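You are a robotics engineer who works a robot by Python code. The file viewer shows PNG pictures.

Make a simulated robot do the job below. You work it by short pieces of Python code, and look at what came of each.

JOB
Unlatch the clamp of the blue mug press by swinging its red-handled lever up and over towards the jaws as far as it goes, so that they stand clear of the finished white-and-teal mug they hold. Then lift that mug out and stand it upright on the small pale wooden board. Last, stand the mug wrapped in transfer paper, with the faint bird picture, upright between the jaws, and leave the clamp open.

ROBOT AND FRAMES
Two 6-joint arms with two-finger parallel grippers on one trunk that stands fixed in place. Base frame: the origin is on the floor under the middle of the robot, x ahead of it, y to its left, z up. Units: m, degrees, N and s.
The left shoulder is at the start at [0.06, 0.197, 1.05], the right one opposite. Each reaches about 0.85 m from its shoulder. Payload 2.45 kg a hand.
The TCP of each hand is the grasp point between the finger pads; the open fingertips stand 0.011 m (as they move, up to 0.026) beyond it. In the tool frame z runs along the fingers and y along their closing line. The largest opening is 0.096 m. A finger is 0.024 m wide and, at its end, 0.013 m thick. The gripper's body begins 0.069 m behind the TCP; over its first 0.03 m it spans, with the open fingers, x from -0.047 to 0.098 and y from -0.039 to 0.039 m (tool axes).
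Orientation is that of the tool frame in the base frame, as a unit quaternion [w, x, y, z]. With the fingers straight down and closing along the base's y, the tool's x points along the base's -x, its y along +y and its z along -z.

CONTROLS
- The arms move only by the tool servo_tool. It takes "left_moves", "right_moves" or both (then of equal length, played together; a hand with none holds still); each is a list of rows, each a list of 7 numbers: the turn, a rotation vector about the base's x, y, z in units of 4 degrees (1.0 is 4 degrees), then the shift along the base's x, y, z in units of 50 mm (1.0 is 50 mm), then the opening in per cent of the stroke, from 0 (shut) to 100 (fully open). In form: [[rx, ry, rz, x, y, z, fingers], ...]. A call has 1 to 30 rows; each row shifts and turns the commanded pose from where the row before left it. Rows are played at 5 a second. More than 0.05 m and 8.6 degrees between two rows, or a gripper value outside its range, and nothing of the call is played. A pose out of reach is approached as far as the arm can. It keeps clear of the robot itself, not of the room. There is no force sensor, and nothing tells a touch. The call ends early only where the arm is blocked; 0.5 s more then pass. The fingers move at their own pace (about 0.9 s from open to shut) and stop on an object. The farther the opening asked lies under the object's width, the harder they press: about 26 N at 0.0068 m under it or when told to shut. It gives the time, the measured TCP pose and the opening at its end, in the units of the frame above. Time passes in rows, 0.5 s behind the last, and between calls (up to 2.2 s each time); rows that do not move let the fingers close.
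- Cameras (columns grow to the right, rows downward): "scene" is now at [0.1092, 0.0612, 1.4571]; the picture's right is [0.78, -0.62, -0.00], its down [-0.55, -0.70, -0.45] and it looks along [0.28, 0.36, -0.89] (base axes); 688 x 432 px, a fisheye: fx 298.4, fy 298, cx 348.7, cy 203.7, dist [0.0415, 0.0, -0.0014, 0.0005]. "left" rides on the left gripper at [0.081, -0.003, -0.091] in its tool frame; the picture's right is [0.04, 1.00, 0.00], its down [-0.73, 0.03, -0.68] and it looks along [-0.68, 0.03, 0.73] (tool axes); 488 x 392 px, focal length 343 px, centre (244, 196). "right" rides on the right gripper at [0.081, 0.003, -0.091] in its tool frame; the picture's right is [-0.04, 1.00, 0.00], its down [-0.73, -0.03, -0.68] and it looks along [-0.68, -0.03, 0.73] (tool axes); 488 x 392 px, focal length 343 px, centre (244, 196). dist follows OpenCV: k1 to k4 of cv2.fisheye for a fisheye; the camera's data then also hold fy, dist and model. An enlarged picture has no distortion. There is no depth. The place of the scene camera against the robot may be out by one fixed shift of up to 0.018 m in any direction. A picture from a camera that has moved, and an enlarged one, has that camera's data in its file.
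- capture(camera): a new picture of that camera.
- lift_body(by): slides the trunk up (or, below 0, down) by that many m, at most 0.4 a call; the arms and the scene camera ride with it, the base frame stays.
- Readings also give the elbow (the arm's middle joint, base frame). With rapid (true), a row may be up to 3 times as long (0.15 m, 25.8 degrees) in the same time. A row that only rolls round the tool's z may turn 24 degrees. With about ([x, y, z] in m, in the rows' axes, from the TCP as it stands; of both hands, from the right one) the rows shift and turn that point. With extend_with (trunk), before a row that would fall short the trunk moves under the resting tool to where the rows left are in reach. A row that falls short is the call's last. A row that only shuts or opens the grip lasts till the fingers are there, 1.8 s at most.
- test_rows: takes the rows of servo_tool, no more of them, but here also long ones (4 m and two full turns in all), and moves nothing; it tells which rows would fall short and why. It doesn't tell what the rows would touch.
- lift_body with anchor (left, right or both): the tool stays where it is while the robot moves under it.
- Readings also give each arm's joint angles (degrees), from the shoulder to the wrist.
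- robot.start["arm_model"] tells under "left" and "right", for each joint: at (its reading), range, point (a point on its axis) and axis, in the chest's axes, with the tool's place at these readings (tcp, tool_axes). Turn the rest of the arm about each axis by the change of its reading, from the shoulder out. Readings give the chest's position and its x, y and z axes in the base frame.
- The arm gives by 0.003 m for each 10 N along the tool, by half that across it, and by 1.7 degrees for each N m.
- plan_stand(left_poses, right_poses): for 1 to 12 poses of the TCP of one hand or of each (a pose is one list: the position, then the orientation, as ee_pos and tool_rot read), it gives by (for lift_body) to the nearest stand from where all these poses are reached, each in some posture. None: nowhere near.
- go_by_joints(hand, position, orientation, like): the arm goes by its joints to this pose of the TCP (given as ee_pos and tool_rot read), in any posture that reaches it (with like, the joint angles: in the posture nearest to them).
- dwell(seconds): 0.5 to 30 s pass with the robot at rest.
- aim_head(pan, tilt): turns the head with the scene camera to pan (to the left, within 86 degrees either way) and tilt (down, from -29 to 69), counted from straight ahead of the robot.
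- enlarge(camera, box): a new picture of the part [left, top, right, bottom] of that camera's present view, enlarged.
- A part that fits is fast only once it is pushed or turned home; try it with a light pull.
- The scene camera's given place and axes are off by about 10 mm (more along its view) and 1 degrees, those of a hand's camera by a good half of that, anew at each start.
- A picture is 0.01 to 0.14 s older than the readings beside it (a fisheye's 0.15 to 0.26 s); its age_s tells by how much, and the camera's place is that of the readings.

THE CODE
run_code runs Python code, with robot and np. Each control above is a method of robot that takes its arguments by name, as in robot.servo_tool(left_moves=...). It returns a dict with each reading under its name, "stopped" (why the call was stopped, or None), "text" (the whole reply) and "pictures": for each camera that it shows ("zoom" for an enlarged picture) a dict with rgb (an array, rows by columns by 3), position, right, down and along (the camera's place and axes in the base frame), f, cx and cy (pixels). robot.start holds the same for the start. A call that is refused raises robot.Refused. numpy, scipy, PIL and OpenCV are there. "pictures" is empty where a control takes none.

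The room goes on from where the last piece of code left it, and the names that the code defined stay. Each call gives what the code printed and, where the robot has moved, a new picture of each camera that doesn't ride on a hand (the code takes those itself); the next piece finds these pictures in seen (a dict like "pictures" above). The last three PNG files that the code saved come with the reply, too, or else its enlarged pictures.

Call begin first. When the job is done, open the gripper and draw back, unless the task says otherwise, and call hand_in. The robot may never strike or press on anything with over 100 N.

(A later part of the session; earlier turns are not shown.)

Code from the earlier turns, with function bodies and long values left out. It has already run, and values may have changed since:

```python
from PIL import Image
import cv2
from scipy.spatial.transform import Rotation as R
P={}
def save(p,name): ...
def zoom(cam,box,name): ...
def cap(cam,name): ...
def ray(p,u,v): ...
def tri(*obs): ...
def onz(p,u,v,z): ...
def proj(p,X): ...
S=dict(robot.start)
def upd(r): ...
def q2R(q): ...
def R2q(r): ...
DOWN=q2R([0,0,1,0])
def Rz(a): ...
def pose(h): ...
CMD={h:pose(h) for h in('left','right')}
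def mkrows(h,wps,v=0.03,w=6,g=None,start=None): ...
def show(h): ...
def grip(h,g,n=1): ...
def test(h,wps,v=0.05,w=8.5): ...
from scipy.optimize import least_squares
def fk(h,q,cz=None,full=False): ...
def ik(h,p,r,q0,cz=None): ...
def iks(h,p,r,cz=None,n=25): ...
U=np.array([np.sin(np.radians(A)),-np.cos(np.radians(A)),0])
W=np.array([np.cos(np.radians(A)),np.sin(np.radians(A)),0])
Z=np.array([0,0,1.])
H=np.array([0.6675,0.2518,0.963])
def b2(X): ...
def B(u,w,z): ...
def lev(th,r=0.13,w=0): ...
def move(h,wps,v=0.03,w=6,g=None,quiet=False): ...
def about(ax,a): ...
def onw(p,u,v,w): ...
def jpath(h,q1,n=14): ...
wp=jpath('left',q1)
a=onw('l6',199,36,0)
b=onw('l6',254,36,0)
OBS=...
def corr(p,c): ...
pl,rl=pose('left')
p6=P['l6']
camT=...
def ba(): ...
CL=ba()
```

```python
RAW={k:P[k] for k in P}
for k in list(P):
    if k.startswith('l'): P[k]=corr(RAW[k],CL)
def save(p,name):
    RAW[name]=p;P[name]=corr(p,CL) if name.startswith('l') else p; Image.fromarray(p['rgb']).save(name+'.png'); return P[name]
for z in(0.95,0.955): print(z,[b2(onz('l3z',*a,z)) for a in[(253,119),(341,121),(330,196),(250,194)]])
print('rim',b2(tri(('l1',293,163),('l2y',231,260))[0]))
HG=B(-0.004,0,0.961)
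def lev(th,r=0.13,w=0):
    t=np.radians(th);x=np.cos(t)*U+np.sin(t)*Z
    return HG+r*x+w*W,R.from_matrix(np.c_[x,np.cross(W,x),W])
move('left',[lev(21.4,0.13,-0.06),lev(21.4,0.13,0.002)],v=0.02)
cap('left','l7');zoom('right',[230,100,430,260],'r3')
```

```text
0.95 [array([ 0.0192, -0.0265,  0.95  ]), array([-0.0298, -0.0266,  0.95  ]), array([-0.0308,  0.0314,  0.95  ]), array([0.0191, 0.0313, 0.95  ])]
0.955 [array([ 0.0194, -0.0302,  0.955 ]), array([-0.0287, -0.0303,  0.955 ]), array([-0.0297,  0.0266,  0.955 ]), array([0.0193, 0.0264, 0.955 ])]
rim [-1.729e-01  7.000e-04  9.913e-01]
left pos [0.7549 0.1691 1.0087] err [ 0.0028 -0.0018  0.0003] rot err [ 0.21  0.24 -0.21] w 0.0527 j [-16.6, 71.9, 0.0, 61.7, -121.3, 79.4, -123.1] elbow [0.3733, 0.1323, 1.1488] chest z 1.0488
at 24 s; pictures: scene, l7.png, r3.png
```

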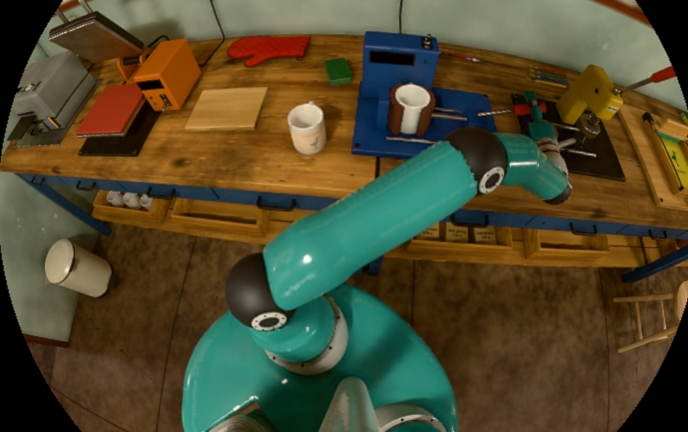

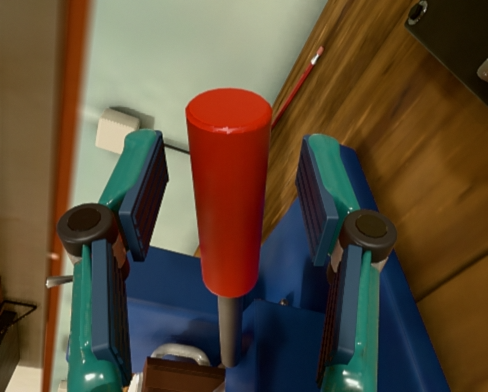

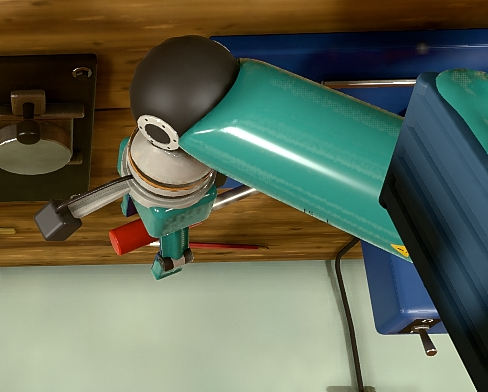

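```python
grip('left',28)
def swing(a,b,step=3,r=0.13,w=0.002):
    n=int(np.ceil(abs(b-a)/step));return move('left',[lev(t,r,w) for t in np.linspace(a,b,n+1)[1:]],v=0.05,w=8)
swing(21.4,55)
cap('left','l8');zoom('scene',[380,40,580,170],'s5')
```

```text
left pos [0.7546 0.1696 1.0089] err [ 0.0025 -0.0013  0.0005] rot err [ 0.21  0.24 -0.21] w 0.0268 j [-16.6, 71.7, 0.0, 61.9, -121.3, 79.4, -123.0] elbow [0.3746, 0.1331, 1.1468] chest z 1.0488
left pos [0.7194 0.2001 1.0676] err [ 0.0003 -0.0035  0.0001] rot err [ 0.38  0.11 -0.04] w 0.0268 j [-16.7, 58.1, 0.0, 78.4, -121.8, 81.1, -86.9] elbow [0.3514, 0.1672, 1.219] chest z 1.0488
at 27 s; pictures: scene, l8.png, s5.png
```

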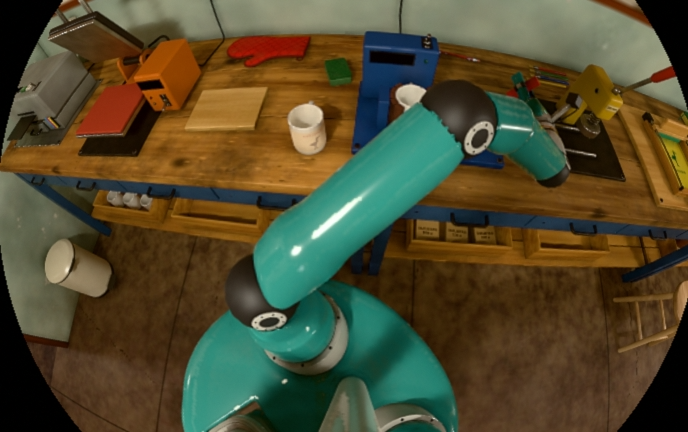

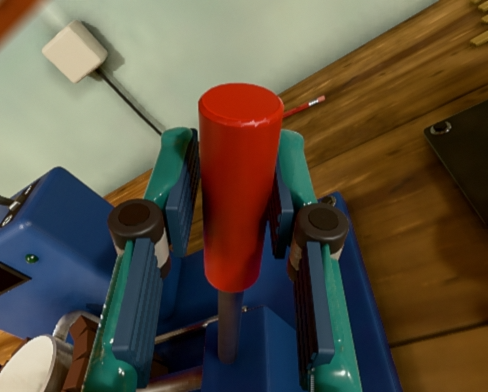

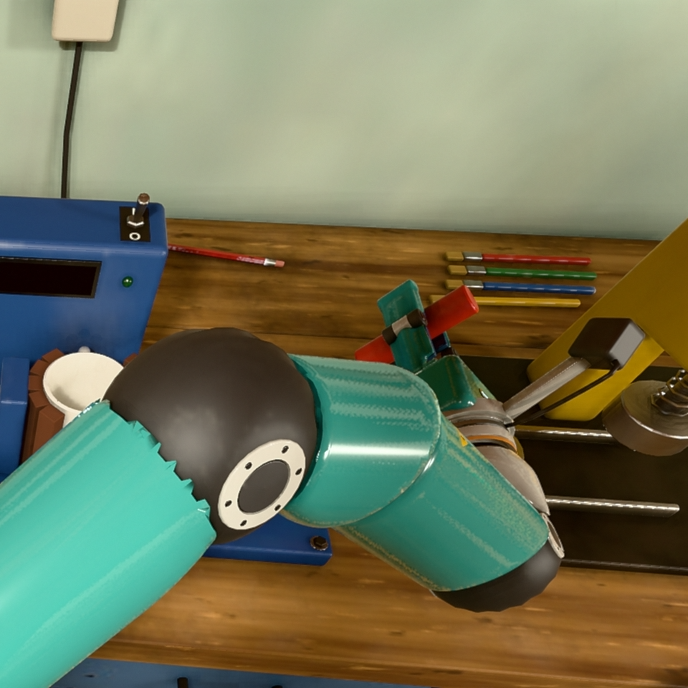

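```python
def leverr(th):
    t=np.radians(th);n=-np.sin(t)*U+np.cos(t)*Z;p,r=pose('left');d=p-HG
    print('TCP angle',np.degrees(np.arctan2(d@Z,d@U)).round(2),'r',np.hypot(d@Z,d@U).round(4),'w',(d@W).round(4))
swing(55,90);leverr(90)
cap('left','l9');zoom('right',[230,100,430,260],'r3')
```

```text
left pos [0.6662 0.254  1.0916] err [ 0.0001 -0.002   0.0006] rot err [ 0.21 -0.09 -0.22] w 0.0268 j [-13.5, 45.1, 0.0, 97.8, -125.3, 83.0, -45.1] elbow [0.3163, 0.2121, 1.2663] chest z 1.0488
TCP angle 89.33 r 0.1306 w 0.0006
at 30 s; pictures: scene, l9.png, r3.png
```

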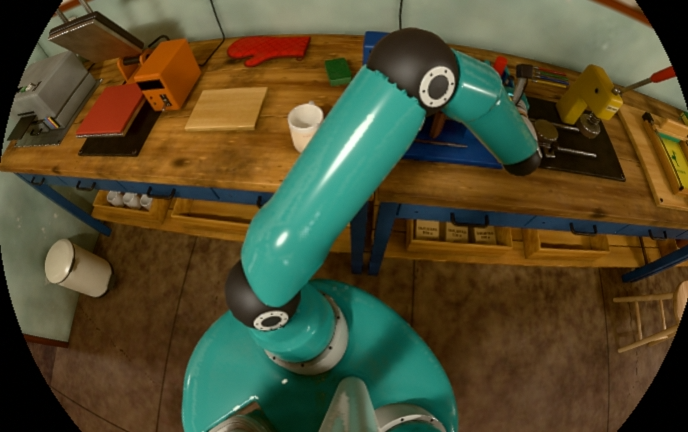

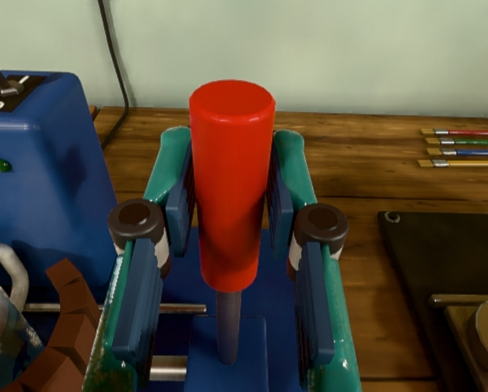

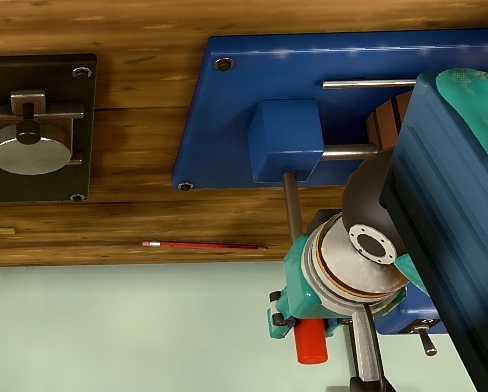

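```python
def handle_col():
    im=robot.capture(camera='left')['pictures']['left']['rgb'].astype(int)
    m=(im[...,0]>90)&(im[...,0]>im[...,1]*2.4)&(im[...,0]>im[...,2]*2.6);m[:,:170]=0;m[:,300:]=0
    return round(float(np.nonzero(m[105:125])[1].mean()),1),round(float(np.nonzero(m[255:275])[1].mean()),1)
def ang():
    d=pose('left')[0]-HG;return float(np.degrees(np.arctan2(d@Z,d@U)))
TH=90;print(handle_col())
def creep(to,step=2):
    global TH
    while TH<to:
        TH+=step;ok=move('left',[lev(TH,0.13,0.002)],v=0.05,w=8,quiet=True)
        c=handle_col();lag=TH-ang();re=(pose('left')[1]*CMD['left'][1].inv()).as_rotvec(degrees=True)
        print(TH,'lag',round(lag,2),'col',c,'w',S['left_gripper_width'],'rot',re.round(2))
        if not ok or lag>1.6 or c[0]>243 or S['left_gripper_width']>0.028: print('resist');break
creep(116)
cap('left','l10');zoom('right',[230,100,430,260],'r3')
```

```text
(231.4, 239.9)
92 lag 1.28 col (241.6, 246.9) w 0.0268 rot [ 0.27  0.15 -0.33]
94 lag 3.03 col (247.4, 237.7) w 0.0286 rot [ 0.6   0.16 -0.21]
resist
at 31 s; pictures: scene, l10.png, r3.png
```

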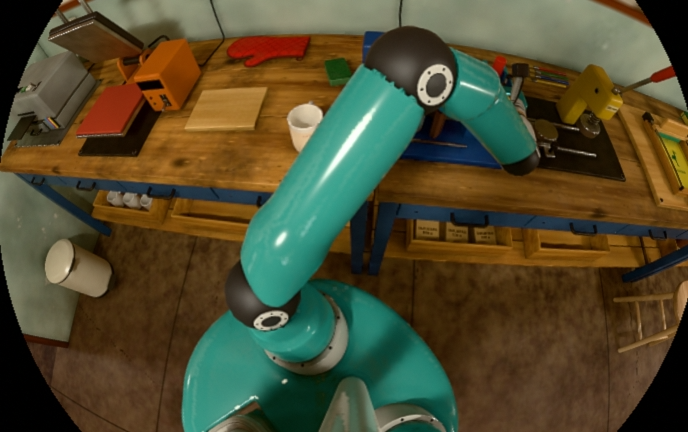

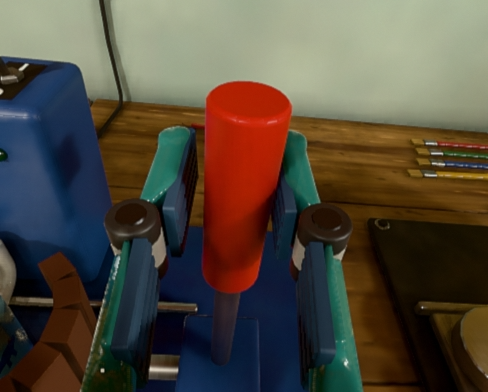

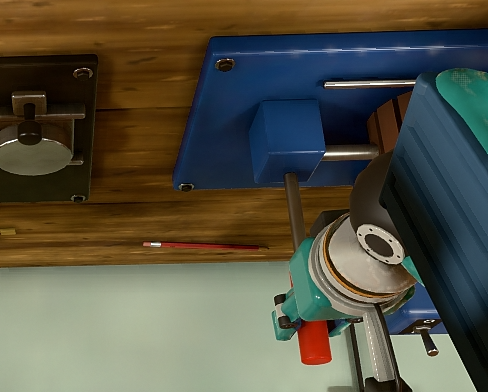

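```python
move('left',[lev(90.5,0.13,0.002)]);TH=90.5
print(handle_col(),ang())
grip('left',55)
robot.dwell(seconds=1.0)
print(handle_col(),ang())
cap('left','l11')
move('left',[lev(90.5,0.13,-0.08)],v=0.02)
cap('left','l12')
```

```text
left pos [0.6661 0.255  1.0906] err [ 0.0008 -0.0018 -0.0004] rot err [0.16 0.19 0.03] w 0.0265 j [-13.5, 44.9, 0.0, 97.9, -124.9, 82.8, -44.8] elbow [0.3157, 0.2135, 1.2697] chest z 1.0482
(231.4, 236.8) 89.66665475516925
left pos [0.6661 0.2558 1.0906] err [ 0.0008 -0.001  -0.0004] rot err [ 0.08  0.16 -0.04] w 0.0527 j [-13.5, 44.9, 0.0, 97.7, -124.8, 82.7, -44.9] elbow [0.3161, 0.2116, 1.2667] chest z 1.0482
(229.5, 237.1) 89.91542604186874
left pos [0.6101 0.1957 1.0908] err [ 0.0025 -0.0028 -0.0002] rot err [0.08 0.16 0.11] w 0.0527 j [-22.7, 43.6, 0.0, 107.3, -117.4, 91.3, -40.5] elbow [0.2946, 0.1785, 1.2891] chest z 1.0482
at 36 s; pictures: scene, l11.png, l12.png
```

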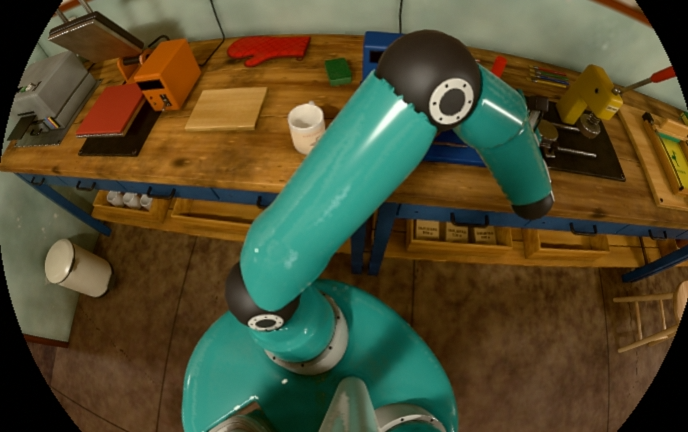

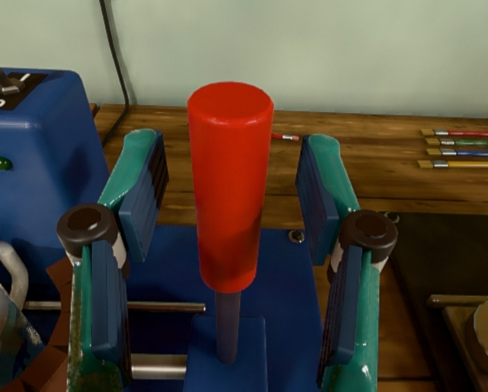

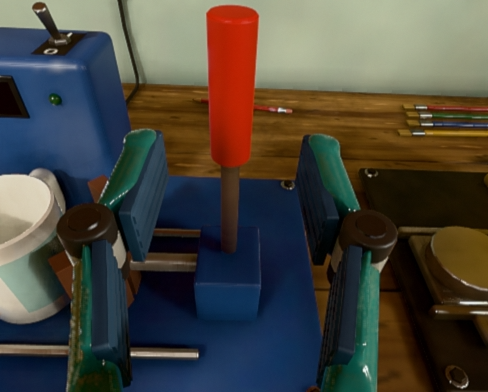

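```python
RH=lev(90)[1]
move('left',[(B(-0.004,-0.10,1.10),RH),(B(-0.165,-0.10,1.11),RH)],g=100)
cap('left','l13');zoom('left',[140,100,340,300],'l13z')
```

```text
left pos [0.4824 0.2936 1.1106] err [ 0.0025 -0.0032  0.0006] rot err [0.33 0.05 0.11] w 0.0959 j [-16.2, 21.7, 0.0, 140.7, -122.9, 95.1, -29.8] elbow [0.2127, 0.2572, 1.3445] chest z 1.0482
at 38 s; pictures: scene, l13.png, l13z.png
```

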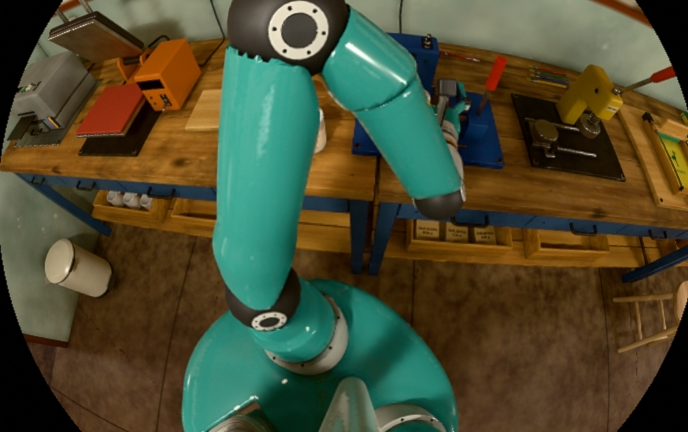

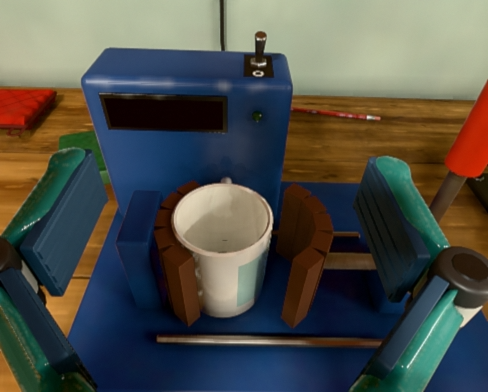

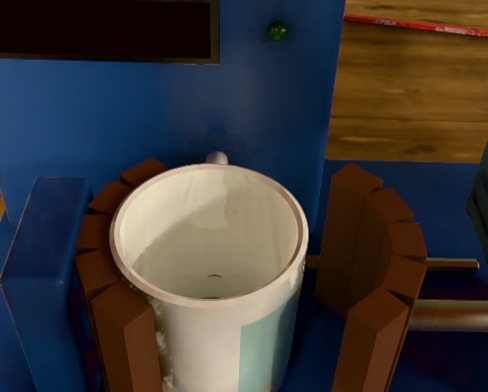

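```python
def fitcirc(obs,x0):
    def f(x): return [np.hypot(*(b2x(onzx(k,u,v,x[2]))[:2]-x[:2]))-x[3] for k,pts in obs.items() for u,v in pts]
    s=least_squares(f,x0);return s.x.round(4),np.abs(s.fun).max().round(4)
def b2x(X): X=np.array(X)-[H[0],H[1],0];return np.array([X@U,X@W,X[2]])
def onzx(p,u,v,z):
    c,d=ray(p,u,v);return c+d*(z-c[2])/d[2]
print(fitcirc({'l13z':[(110,236),(308,232),(209,164),(209,306)],'l2y':[(127,260),(335,264),(231,185),(231,333)],'l1':[(244,160),(342,165),(293,121),(293,205)]},[-0.17,0,0.99,0.04]))
print('inner',fitcirc({'l13z':[(116,236),(302,232),(209,169),(209,298)],'l2y':[(133,260),(329,264),(231,193),(231,329)]},[-0.17,0,0.99,0.04]))
x,e=tri(('l13z',127,325),('l2y',320,163));print('left jaw front top',b2(x),e)
zj=x[2]
print('right jaw closed',b2(onz('l2y',154,160,zj)),'open',b2(onz('l13z',378,332,zj)))
print('left jaw inner tip',b2(onz('l2y',284,188,zj)),b2(onz('l13z',153,305,zj)),'right inner tip open',b2(onz('l13z',348,311,zj)),'back tips',b2(onz('l13z',166,166,zj)),b2(onz('l13z',331,177,zj)))
x,e=tri(('l13',187,325),('l2y',306,36));print('left jaw front bottom',b2(x),e)
x,e=tri(('l13',101,94),('l2',322,297));print('display',b2(x),e)
print('handle',[b2(tri(('l13z',217,158),('l2y',231,340),('l1',342,192))[0])])
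```

```text
(array([-0.1722,  0.002 ,  0.994 ,  0.0404]), np.float64(0.0034))
inner (array([-0.1721,  0.0204,  0.9762,  0.0402]), np.float64(0.0012))
left jaw front top [-0.2084 -0.0077  0.9416] [0.0, 0.0]
right jaw closed [-0.1387 -0.007   0.9416] open [-0.0951 -0.0093  0.9416]
left jaw inner tip [-0.1938  0.0066  0.9416] [-0.1979  0.0037  0.9416] right inner tip open [-0.1075  0.0021  0.9416] back tips [-0.2009  0.1015  0.9416] [-0.1073  0.095   0.9416]
left jaw front bottom [-0.2026 -0.038   0.8921] [0.0006, 0.0006]
display [-0.2786  0.0884  1.0534] [0.0006, 0.0006]
handle [array([-0.1726,  0.0626,  0.9782])]
at 38 s; pictures: none, as the robot has not moved
```

```python
RD=Rz(45.3)*DOWN
print('board',[b2(onz(robot.start['pictures']['scene'],*a,0.895)) for a in[(203,89),(267,87),(254,129),(186,130)]])
print('mug2 rim',b2(onz('s2',453,387,0.975)),b2(tri(('s2',453,387),('l5',461,163))[0]))
p1=B(-0.15,-0.16,1.16)
q1,e=ik('left',p1,RD,[-10,7,0,87,-20,89,57]);print(q1,e)
wp=jpath('left',q1,10);wp[-1]=(p1,RD)
```

```text
board [array([-0.7815,  0.1003,  0.895 ]), array([-0.5695,  0.1062,  0.895 ]), array([-0.5591, -0.0563,  0.895 ]), array([-0.7643, -0.066 ,  0.895 ])]
mug2 rim [-0.4086 -0.0787  0.975 ] [-0.41   -0.0742  0.9677]
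[-10.3  12.6   0.   82.9 -19.7  88.4  56.9] 0.0
0.1 tcp [-0.189 -0.085  1.116] cam [-0.196 -0.171  1.219] wrist [-0.147 -0.302  1.129]
0.2 tcp [-0.213 -0.078  1.116] cam [-0.227 -0.164  1.219] wrist [-0.134 -0.282  1.151]
0.3 tcp [-0.231 -0.079  1.114] cam [-0.253 -0.167  1.213] wrist [-0.124 -0.263  1.174]
0.4 tcp [-0.242 -0.085  1.11 ] cam [-0.268 -0.178  1.204] wrist [-0.117 -0.245  1.2  ]
0.5 tcp [-0.245 -0.096  1.106] cam [-0.272 -0.194  1.194] wrist [-0.114 -0.227  1.228]
0.6 tcp [-0.239 -0.108  1.104] cam [-0.264 -0.212  1.186] wrist [-0.114 -0.21   1.257]
0.7 tcp [-0.225 -0.122  1.107] cam [-0.244 -0.229  1.186] wrist [-0.118 -0.194  1.287]
0.8 tcp [-0.204 -0.136  1.116] cam [-0.216 -0.244  1.195] wrist [-0.125 -0.181  1.318]
0.9 tcp [-0.178 -0.148  1.133] cam [-0.182 -0.254  1.216] wrist [-0.136 -0.169  1.35 ]
1.0 tcp [-0.15 -0.16  1.16] cam [-0.15 -0.26  1.25] wrist [-0.15  -0.16   1.381]
at 38 s; pictures: none, as the robot has not moved
```

```python
move('left',wp,0.04,8)
r=upd(robot.lift_body(by=0.05));print(r['stopped'],S['chest position'],S['trunk travel left (down, up)'])
CMD['left']=(pose('left')[0],RD);CMD['right']=pose('right')
CMD['left']=pose('left')
move('left',[(B(-0.41,-0.20,1.12),RD)])
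cap('left','l14')
move('left',[(B(-0.60,-0.16,1.10),RD)])
cap('left','l15')
```

```text
left pos [0.4498 0.2397 1.1593] err [ 0.0015 -0.0039 -0.0007] rot err [ 0.21  0.09 -0.48] w 0.0959 j [-10.8, 13.1, 0.0, 82.3, -19.9, 88.8, 56.8] elbow [0.1694, 0.2846, 1.3561] chest z 1.0482
None [0.0012, -0.0004, 1.0987] [-0.575, 0.015]
left pos [0.2357 0.3973 1.12  ] err [ 0.0003 -0.0007  0.    ] rot err [-0.06 -0.15  0.35] w 0.0959 j [31.3, -20.0, 0.0, 123.1, -18.3, 67.2, 20.1] elbow [-0.01, 0.2674, 1.423] chest z 1.0988
left pos [0.126  0.5608 1.0963] err [-0.0025  0.0007 -0.0037] rot err [0.   0.   0.35] w 0.0959 j [76.1, -8.1, 0.0, 106.2, -5.2, 62.6, -28.8] elbow [0.0572, 0.3025, 1.4199] chest z 1.0988
at 51 s; pictures: scene, l14.png, l15.png
```

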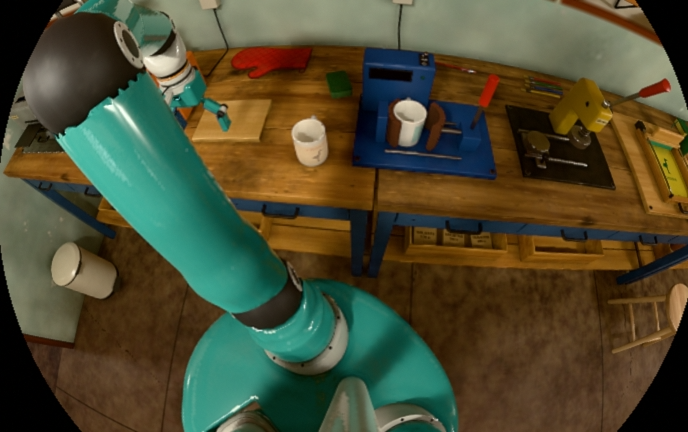

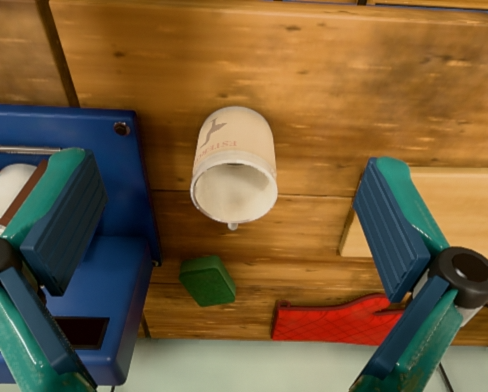

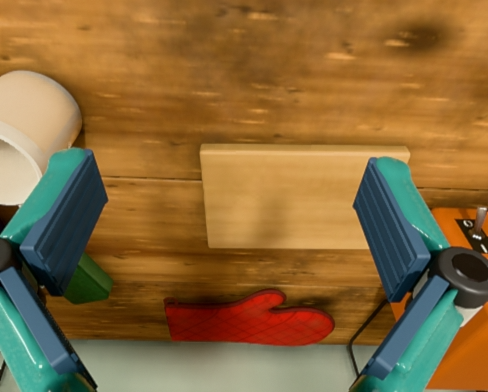

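```python
x,e=tri(('l14',340,256),('l15',208,248));print('board BR',b2(x),e)
zb=x[2];print([b2(onz('l15',*a,zb)) for a in[(200,151),(410,153),(208,248)]])
move('left',[(B(-0.64,-0.03,1.10),RD)])
cap('left','l16')
move('left',[(B(-0.40,-0.08,1.09),RD)])
cap('left','l17');zoom('left',[130,0,340,168],'l17z')
```

```text
board BR [-0.5705  0.1223  0.8977] [0.0004, 0.0004]
[array([-0.5669, -0.0361,  0.8977]), array([-0.783 , -0.0427,  0.8977]), array([-0.5704,  0.1229,  0.8977])]
left pos [0.1899 0.6807 1.0962] err [-0.0016  0.0001 -0.0038] rot err [-0.26  0.02  0.39] w 0.0959 j [71.1, 14.7, 0.0, 70.9, -6.6, 75.6, -24.8] elbow [0.1001, 0.4098, 1.3547] chest z 1.0987
left pos [0.3263 0.475  1.0887] err [-0.0006 -0.0013 -0.0013] rot err [0.06 0.15 0.5 ] w 0.0959 j [35.2, 0.9, 0.0, 104.2, -18.3, 64.1, 17.0] elbow [0.092, 0.3372, 1.4064] chest z 1.0988
at 54 s; pictures: scene, l16.png, l17.png, l17z.png
```

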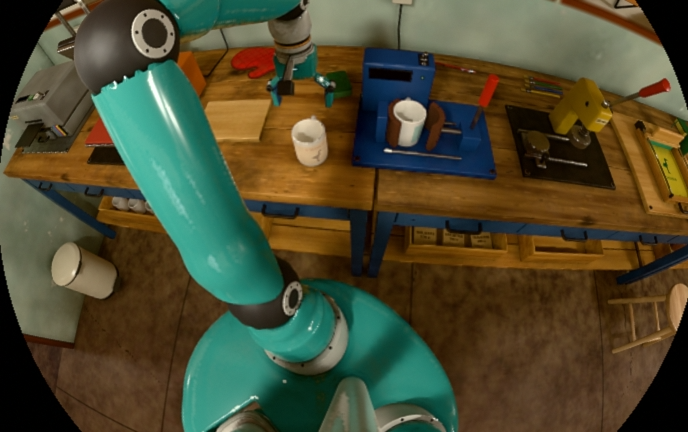

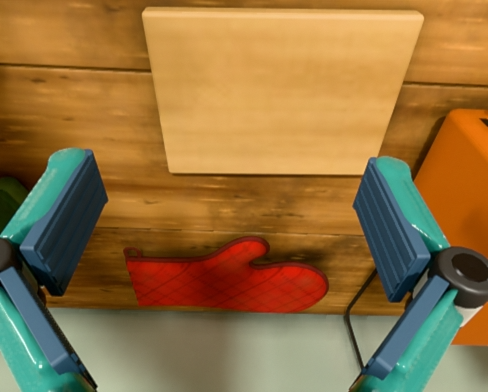

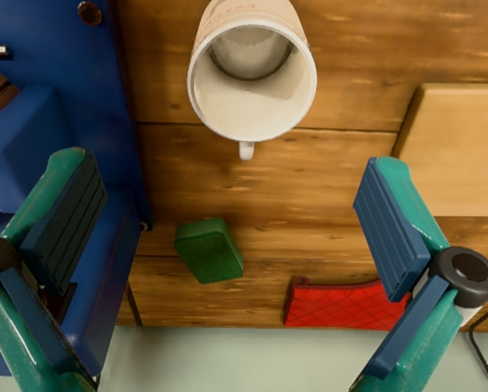

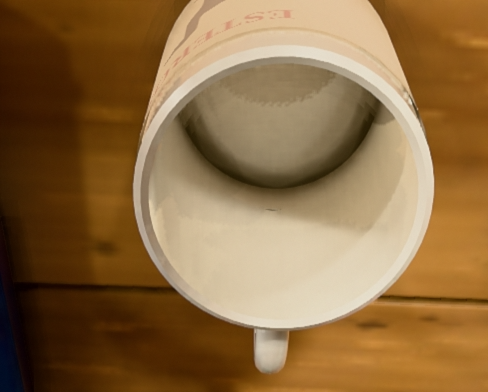

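```python
print('board BR',b2(tri(('l14',340,256),('l15',208,248),('l16',168,173))[0]),'FR',b2(tri(('l15',200,151),('l16',142,13),('l17',424,88))[0]),'FL',b2(tri(('l15',410,153),('l16',424,17))[0]))
print('mug2',fitcirc({'l17z':[(133,185),(435,190),(284,44),(284,329)],'l14':[(190,187),(278,188),(234,151),(234,224)]},[-0.41,-0.07,0.97,0.04]))
print('handle2',b2(tri(('l17z',271,362),('l14',233,226))[0]))
print('table',b2(tri(('l17',143,227),('l14',156,263))[0]))
move('left',[(B(-0.30,-0.08,1.12),RD),(B(-0.15,-0.03,1.10),RD)])
cap('left','l18');zoom('left',[130,0,380,200],'l18z')
```

```text
board BR [-0.571   0.1243  0.8962] FR [-0.5671 -0.0333  0.8924] FL [-0.7877 -0.0387  0.8919]
mug2 (array([-0.411 , -0.0646,  0.9671,  0.0429]), np.float64(0.0037))
handle2 [-0.4108  0.      0.9535]
table [-0.2928  0.1564  0.895 ]
left pos [0.5406 0.3361 1.0984] err [ 0.0008  0.0001 -0.0016] rot err [-0.09  0.21  0.5 ] w 0.0959 j [6.5, 29.5, 0.0, 71.2, -20.4, 77.9, 43.3] elbow [0.2551, 0.3104, 1.3487] chest z 1.0988
at 57 s; pictures: scene, l18.png, l18z.png
```

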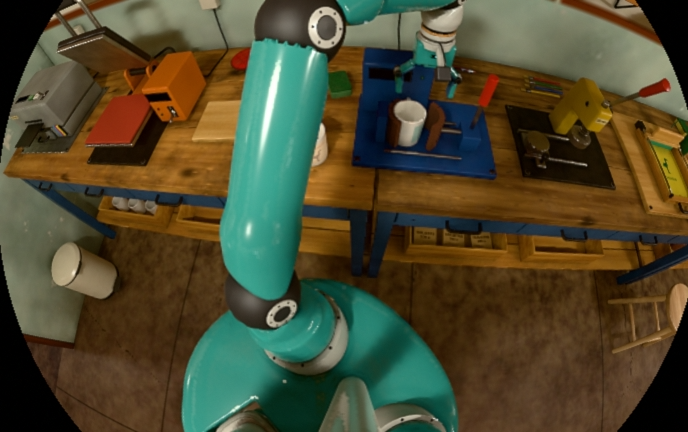

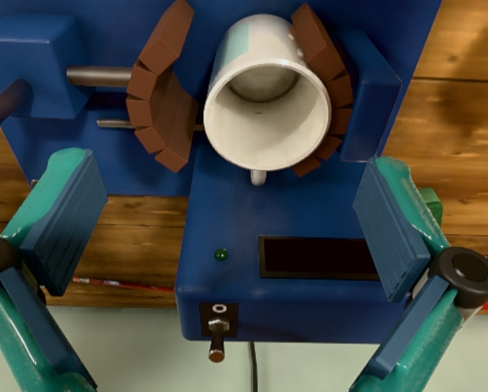

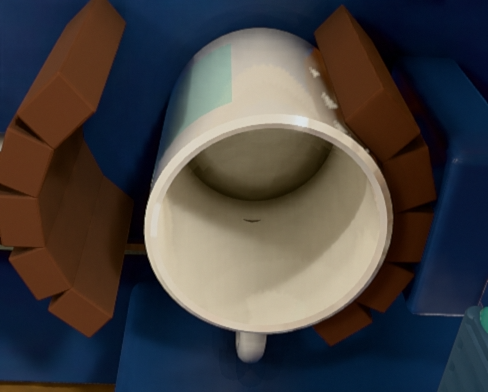

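```python
m1,e=fitcirc({'l18z':[(145,225),(393,222),(272,115),(268,334)],'l2y':[(127,260),(335,264),(231,185),(231,333)],'l1':[(244,160),(342,165),(293,121),(293,205)]},[-0.17,0,0.99,0.04]);print(m1,e)
def circ(m,z=None,Rr=None): return [B(m[0]+(Rr or m[3])*np.cos(t),m[1]+(Rr or m[3])*np.sin(t),m[2] if z is None else z) for t in np.linspace(0,2*np.pi,48)]
def over(k,ptsl,s=2):
    im=cv2.resize(P[k]['rgb'],None,fx=s,fy=s,interpolation=cv2.INTER_CUBIC).copy()
    for pts,col in zip(ptsl,[(255,0,0),(0,255,0),(255,0,255),(0,255,255)]):
        for X in pts:
            uv=(proj(k,X)+0.0)*s;cv2.circle(im,(int(round(uv[0])),int(round(uv[1]))),2,col,-1)
    return im
m2=np.array([-0.411,-0.0646,0.9671,0.0429])
Image.fromarray(np.vstack([np.hstack([over(k,[circ(m1),circ(m1,m1[2]-0.095)],1.5) for k in('l18z','l2y')]),np.hstack([over(k,[circ(m1),circ(m1,m1[2]-0.095)],1.5) for k in('l13z','l1')])])).save('o1.png')
Image.fromarray(np.hstack([over(k,[circ(m2),circ(m2,m2[2]-0.095)],1.5) for k in('l17z','l14')])).save('o2.png')
```

```text
[-0.1729  0.0014  0.9938  0.0405] 0.0024
at 57 s; pictures: o1.png, o2.png
```

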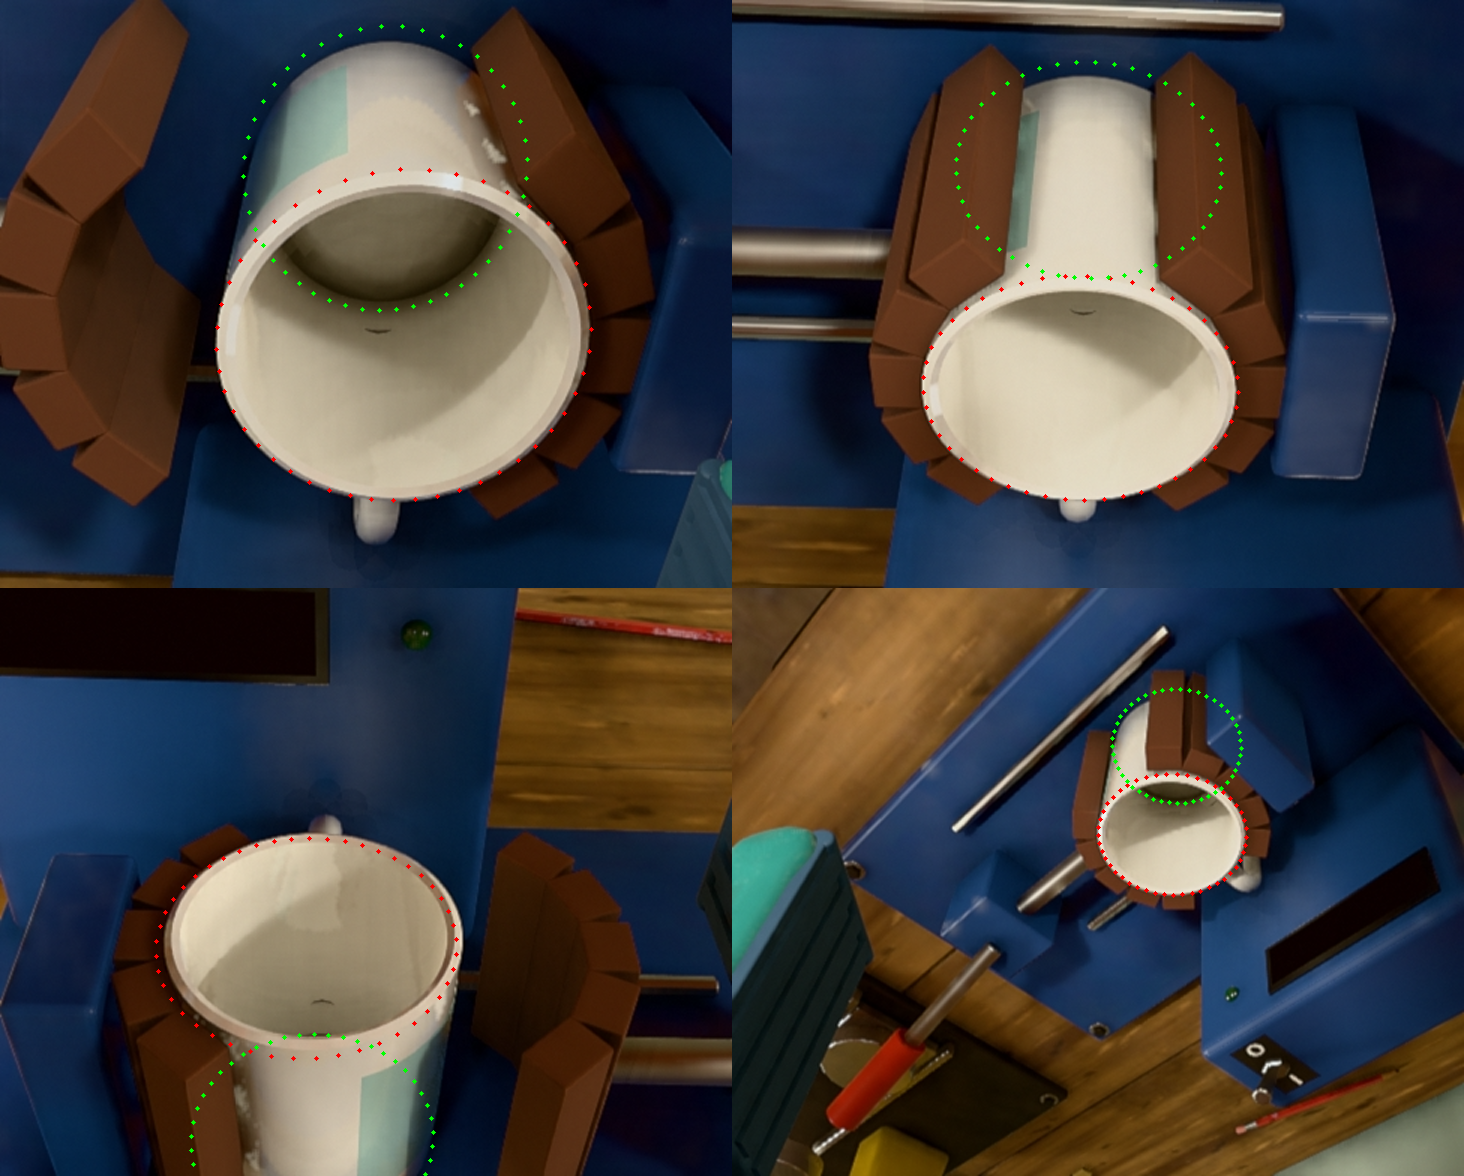

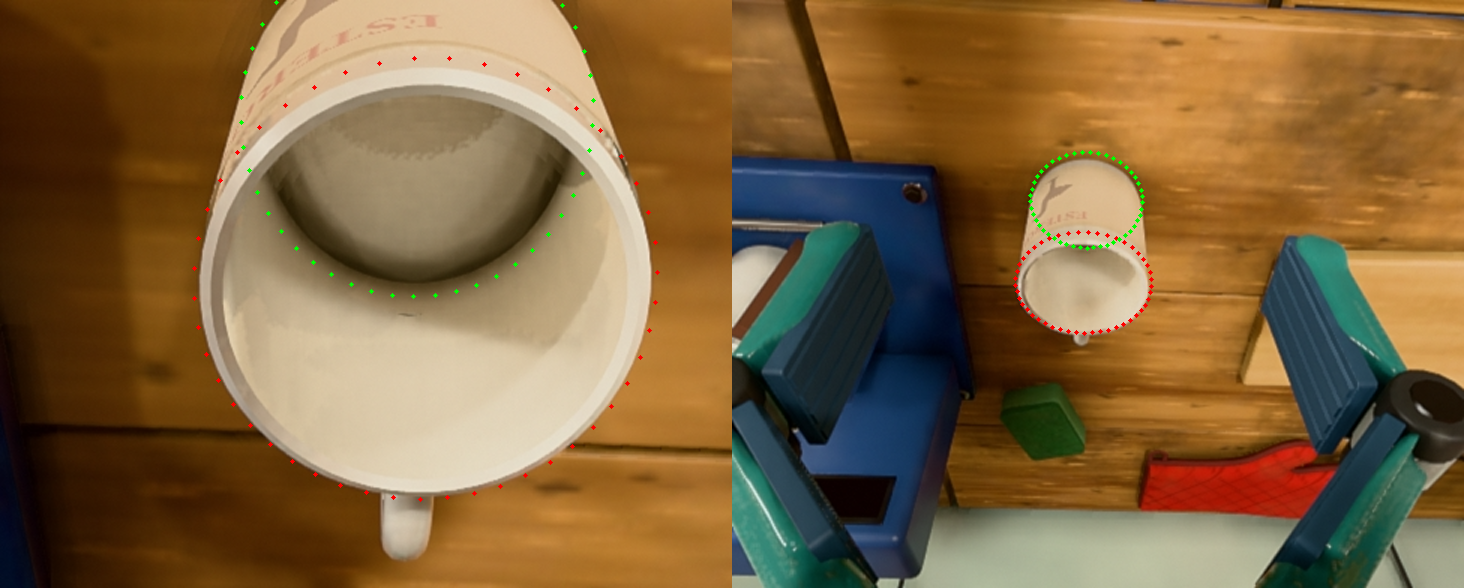

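```python
x,e=tri(('l18z',38,196),('l13z',394,257));print('open jaw mid inner',b2(x),e)
x,e=tri(('l18z',81,126),('l13z',348,311));print('open jaw',b2(x),e)
x,e=tri(('l18z',61,74),('l13z',378,332));print('open jaw front',b2(x),e)
x,e=tri(('l18z',95,-2),('l13',292,327));print('open jaw front bottom',b2(x),e)
x,e=tri(('l18z',343,5),('l2y',306,36),('l13',187,325));print('fixed jaw front bottom',b2(x),e)
def goto(h,p,r=None,v=0.03,w=6,g=None,fine=True):
    r=r or CMD[h][1];CMD[h]=pose(h)
    ok=move(h,[(p,r)],v,w,g,quiet=True)
    if ok and fine:
        pp,rr=pose(h)
        if np.linalg.norm(pp-p)>0.001 or (rr*r.inv()).magnitude()>0.005:
            CMD[h]=pose(h);move(h,[(p,r)],v,w,g,quiet=True)
    pp,rr=pose(h);print('at',b2(pp),'err mm',(1000*(b2x(pp)-b2x(p))).round(1),'rot',(rr*r.inv()).as_rotvec(degrees=True).round(2),'w',S[h+'_gripper_width'],'j',S[h+'_joint angles'])
    return ok
GU,GW=-0.1355,0.0014
goto('left',B(GU,GW,1.08),RD,g=20)
goto('left',B(GU,GW,1.035),RD,v=0.015)
cap('left','l19')
```

```text
open jaw mid inner [-0.0984 -0.0102  0.9937] [0.0013, 0.0013]
open jaw [-0.1146 -0.028   0.9819] [0.0013, 0.0013]
open jaw front [-0.1108 -0.0484  0.9972] [0.0013, 0.0013]
open jaw front bottom [-0.1087 -0.0445  0.9049] [0.0001, 0.0001]
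fixed jaw front bottom [-0.2011 -0.0463  0.9067] [0.0004, 0.001, 0.0013]
at [-1.358e-01 -3.000e-04  1.082e+00] err mm [-0.3 -1.7  2. ] rot [0.11 0.04 0.13] w 0.0189 j [7.9, 36.7, 0.0, 61.2, -20.3, 80.0, 40.7]
at [-0.1356  0.0023  1.0351] err mm [-0.1  0.9  0.1] rot [-0.04  0.11 -0.02] w 0.0189 j [9.7, 38.0, 0.0, 67.4, -20.9, 72.3, 41.8]
at 60 s; pictures: scene, l19.png
```

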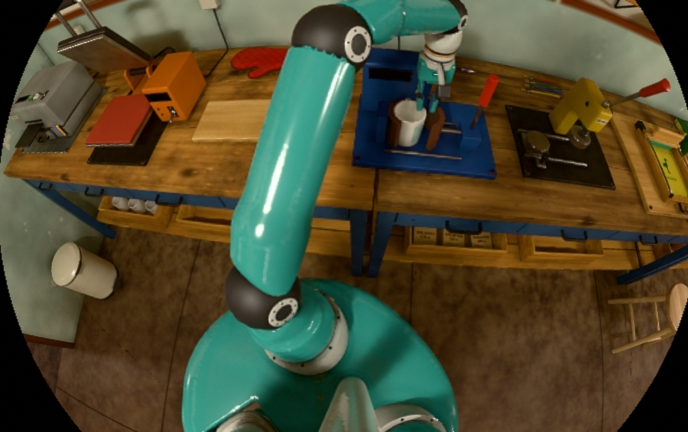

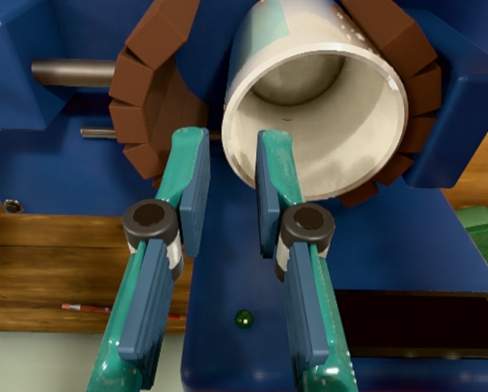

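```python
cT=corr(camT,CL)
def ontool(u,v,x):
    c,d=ray(cT,u,v);return (c+d*(x-c[0])/d[0]).round(4)
for x in(0.012,0.018):
    print(x,'kn c',ontool(147,214,x),'kn out',ontool(123,216,x),'kn low',ontool(148,200,x),'tip in',ontool(208,130,x),'tip out',ontool(173,131,x),'pad rear',ontool(190,210,x),ontool(188,255,-x))
m,e=fitcirc({'l18z':[(145,225),(393,222),(272,115),(268,334)],'l19':[(221,128),(409,118),(318,42),(305,200)],'l2y':[(127,260),(335,264),(231,185),(231,333)]},[-0.17,0,0.99,0.04]);print(m,e)
x,e=tri(('l18z',38,196),('l19',142,108),('l13z',394,257));print('open jaw mid inner',b2(x),e)
x,e=tri(('l18z',43,246),('l19',146,143),('l13z',388,222));print('open jaw mid inner',b2(x),e)
Image.fromarray(over('l19',[circ(m1),[B(GU,GW,z) for z in np.linspace(1.035,0.955,17)]],2)).save('o1.png')
```

```text
0.012 kn c [ 0.012  -0.0235 -0.019 ] kn out [ 0.012 -0.03  -0.02 ] kn low [ 0.012  -0.0244 -0.0133] tip in [ 0.012  -0.0097  0.0253] tip out [ 0.012  -0.0227  0.0238] pad rear [ 0.012  -0.0117 -0.017 ] [-0.012  -0.0143 -0.0149]
0.018 kn c [ 0.018  -0.0214 -0.0247] kn out [ 0.018  -0.0273 -0.0256] kn low [ 0.018  -0.0222 -0.0195] tip in [ 0.018  -0.0088  0.0158] tip out [ 0.018  -0.0206  0.0145] pad rear [ 0.018  -0.0106 -0.0228] [-0.018  -0.0153 -0.0104]
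[-0.1722  0.0014  0.9937  0.0403] 0.0016
open jaw mid inner [-0.0984 -0.0109  0.9946] [0.0016, 0.0006, 0.001]
open jaw mid inner [-0.099   0.0036  0.9993] [0.0015, 0.001, 0.0006]
at 60 s; pictures: o1.png
```

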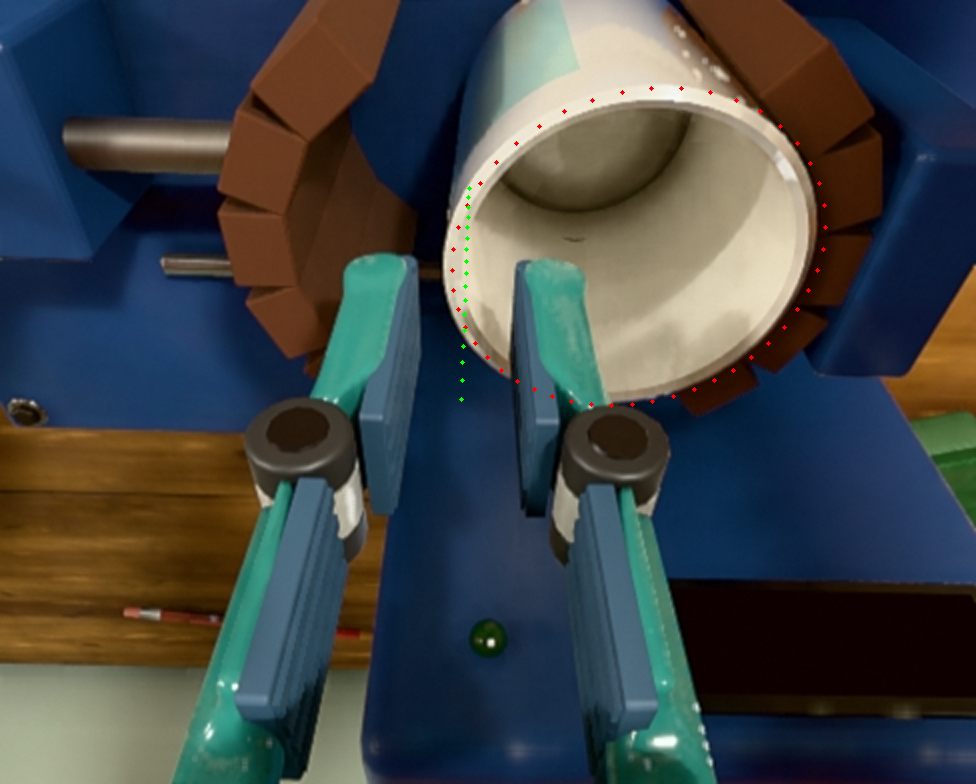

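```python
GU,GW=-0.1345,0.001
goto('left',B(GU,GW,1.012),RD,v=0.01)
goto('left',B(GU,GW,0.984),RD,v=0.008)
cap('left','l20')
```

```text
at [-1.3420e-01  6.0000e-04  1.0124e+00] err mm [ 0.3 -0.4  0.4] rot [0.02 0.26 0.09] w 0.0189 j [10.4, 39.4, 0.0, 69.3, -21.3, 69.1, 42.3]
at [-0.1343  0.0013  0.9837] err mm [ 0.2  0.3 -0.3] rot [-0.21 -0.09 -0.17] w 0.0189 j [11.6, 41.0, 0.0, 71.7, -21.7, 64.7, 42.4]
at 63 s; pictures: scene, l20.png
```

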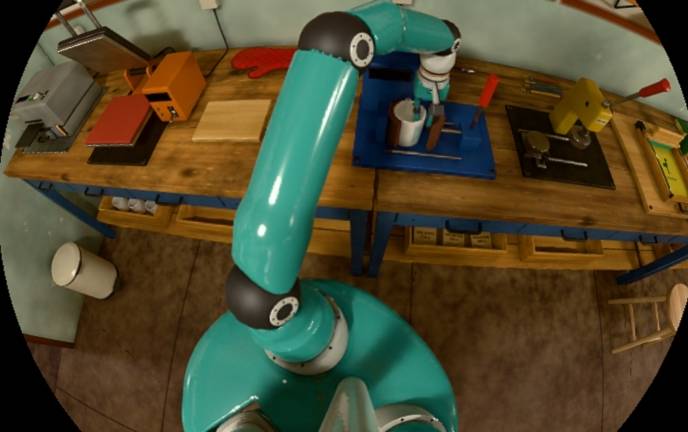

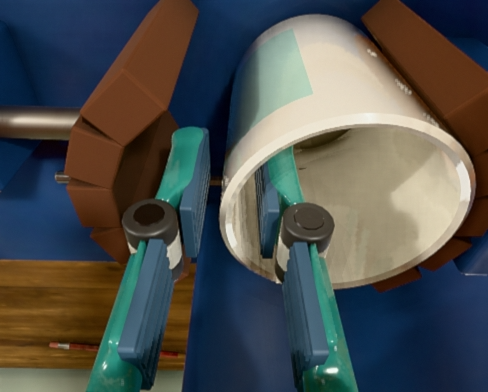

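```python
CMD['left']=pose('left');move('left',[(CMD['left'][0]+0.002*U,None)],quiet=True)
grip('left',0)
upd(robot.dwell(seconds=0.5));GP1=pose('left');print(b2(GP1[0]),S['left_gripper_width'])
cap('left','l21')
```

```text
left pos [0.5748 0.3454 0.9835] err [ 0.0004 -0.0004 -0.0002] rot err [ 0.66 -0.1  -0.11] w 0.006 j [11.2, 41.1, 0.0, 71.9, -22.2, 64.3, 43.0] elbow [0.303, 0.3234, 1.2965] chest z 1.0988
[-0.1317  0.0013  0.9835] 0.006
at 65 s; pictures: scene, l21.png
```

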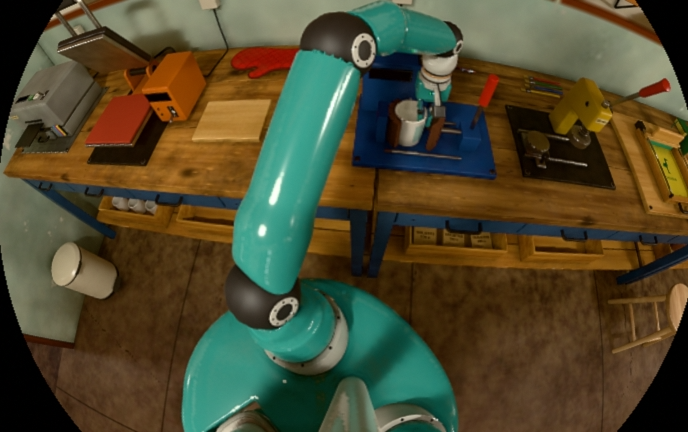

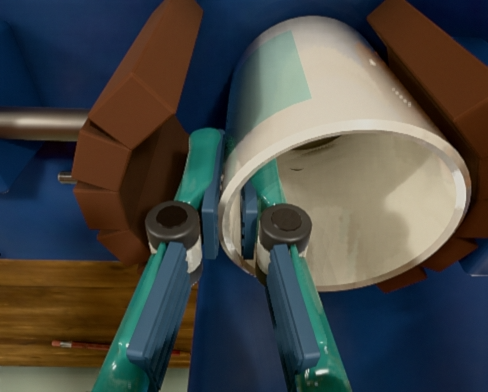

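```python
CMD['left']=pose('left')
move('left',[(GP1[0]+0.004*U+0.008*Z,RD),(GP1[0]+0.007*U+0.03*Z,RD)],v=0.005)
cap('left','l22')
```

```text
left pos [0.58   0.3403 1.0132] err [ 0.0002 -0.0002 -0.0003] rot err [-0.11 -0.04  0.24] w 0.006 j [9.7, 40.5, 0.0, 67.3, -20.9, 70.0, 42.6] elbow [0.2996, 0.3136, 1.3028] chest z 1.0987
at 67 s; pictures: scene, l22.png
```

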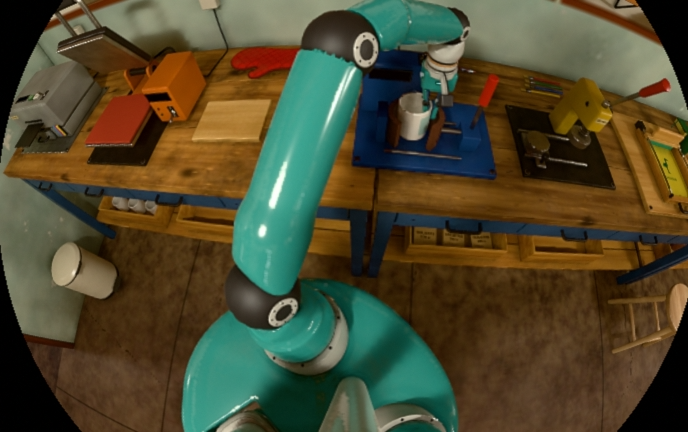

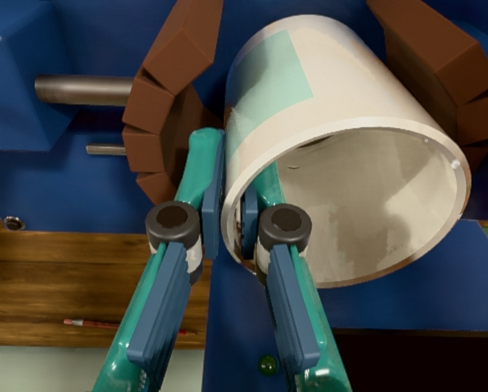

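```python
p=CMD['left'][0]
move('left',[(p+0.10*Z-0.002*W,RD)],v=0.012)
cap('left','l23');zoom('scene',[340,30,500,170],'s6')
```

```text
left pos [0.5777 0.3399 1.113 ] err [-0.0007  0.0008 -0.0005] rot err [-0.11 -0.04  0.24] w 0.006 j [5.8, 37.8, 0.0, 53.6, -19.8, 86.7, 40.6] elbow [0.2936, 0.3018, 1.3195] chest z 1.0987
at 69 s; pictures: scene, l23.png, s6.png
```

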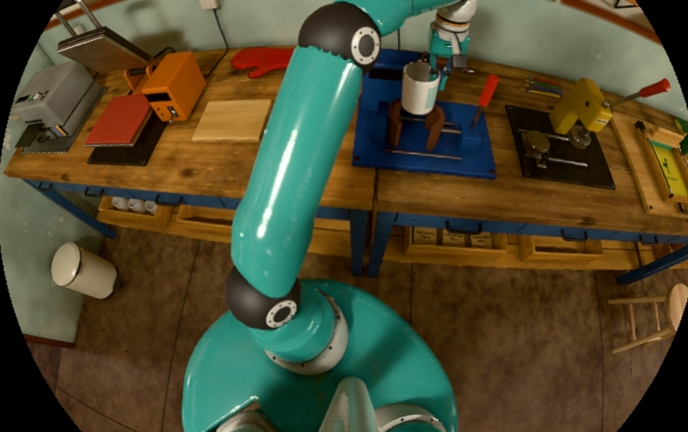

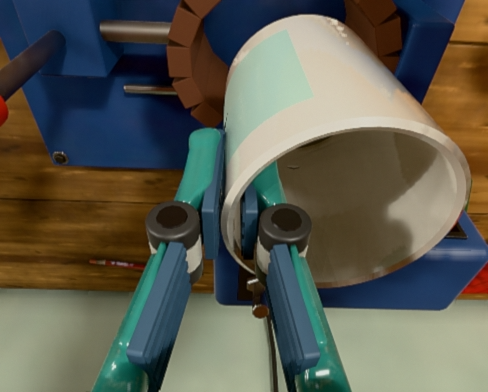

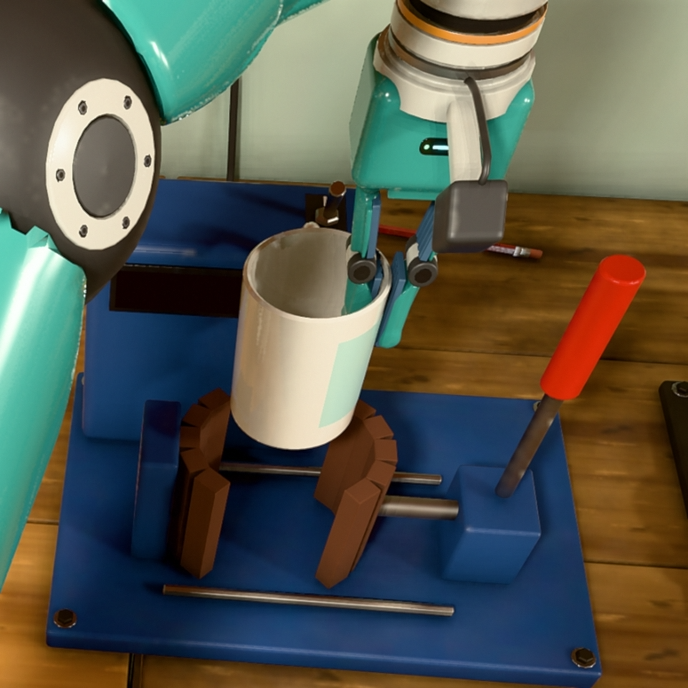

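```python
move('left',[(B(-0.125,-0.04,1.115),RD),(B(-0.55,-0.04,1.115),RD),(B(-0.635,0.02,1.06),RD)],v=0.022)
goto('left',B(-0.638,0.04,1.012),RD,v=0.012)
cap('left','l24');zoom('scene',[170,50,310,170],'s7')
```

```text
left pos [0.2292 0.7123 1.059 ] err [-0.001  -0.0004 -0.001 ] rot err [-0.21 -0.09  0.24] w 0.006 j [68.2, 25.1, 0.0, 60.2, -7.4, 76.4, -22.1] elbow [0.1245, 0.448, 1.3147] chest z 1.0988
at [-0.6371  0.0395  1.0136] err mm [ 0.9 -0.5  1.6] rot [ 0.02  0.26 -0.27] w 0.006 j [68.0, 31.3, 0.0, 57.3, -8.0, 73.0, -21.8]
at 77 s; pictures: scene, l24.png, s7.png
```

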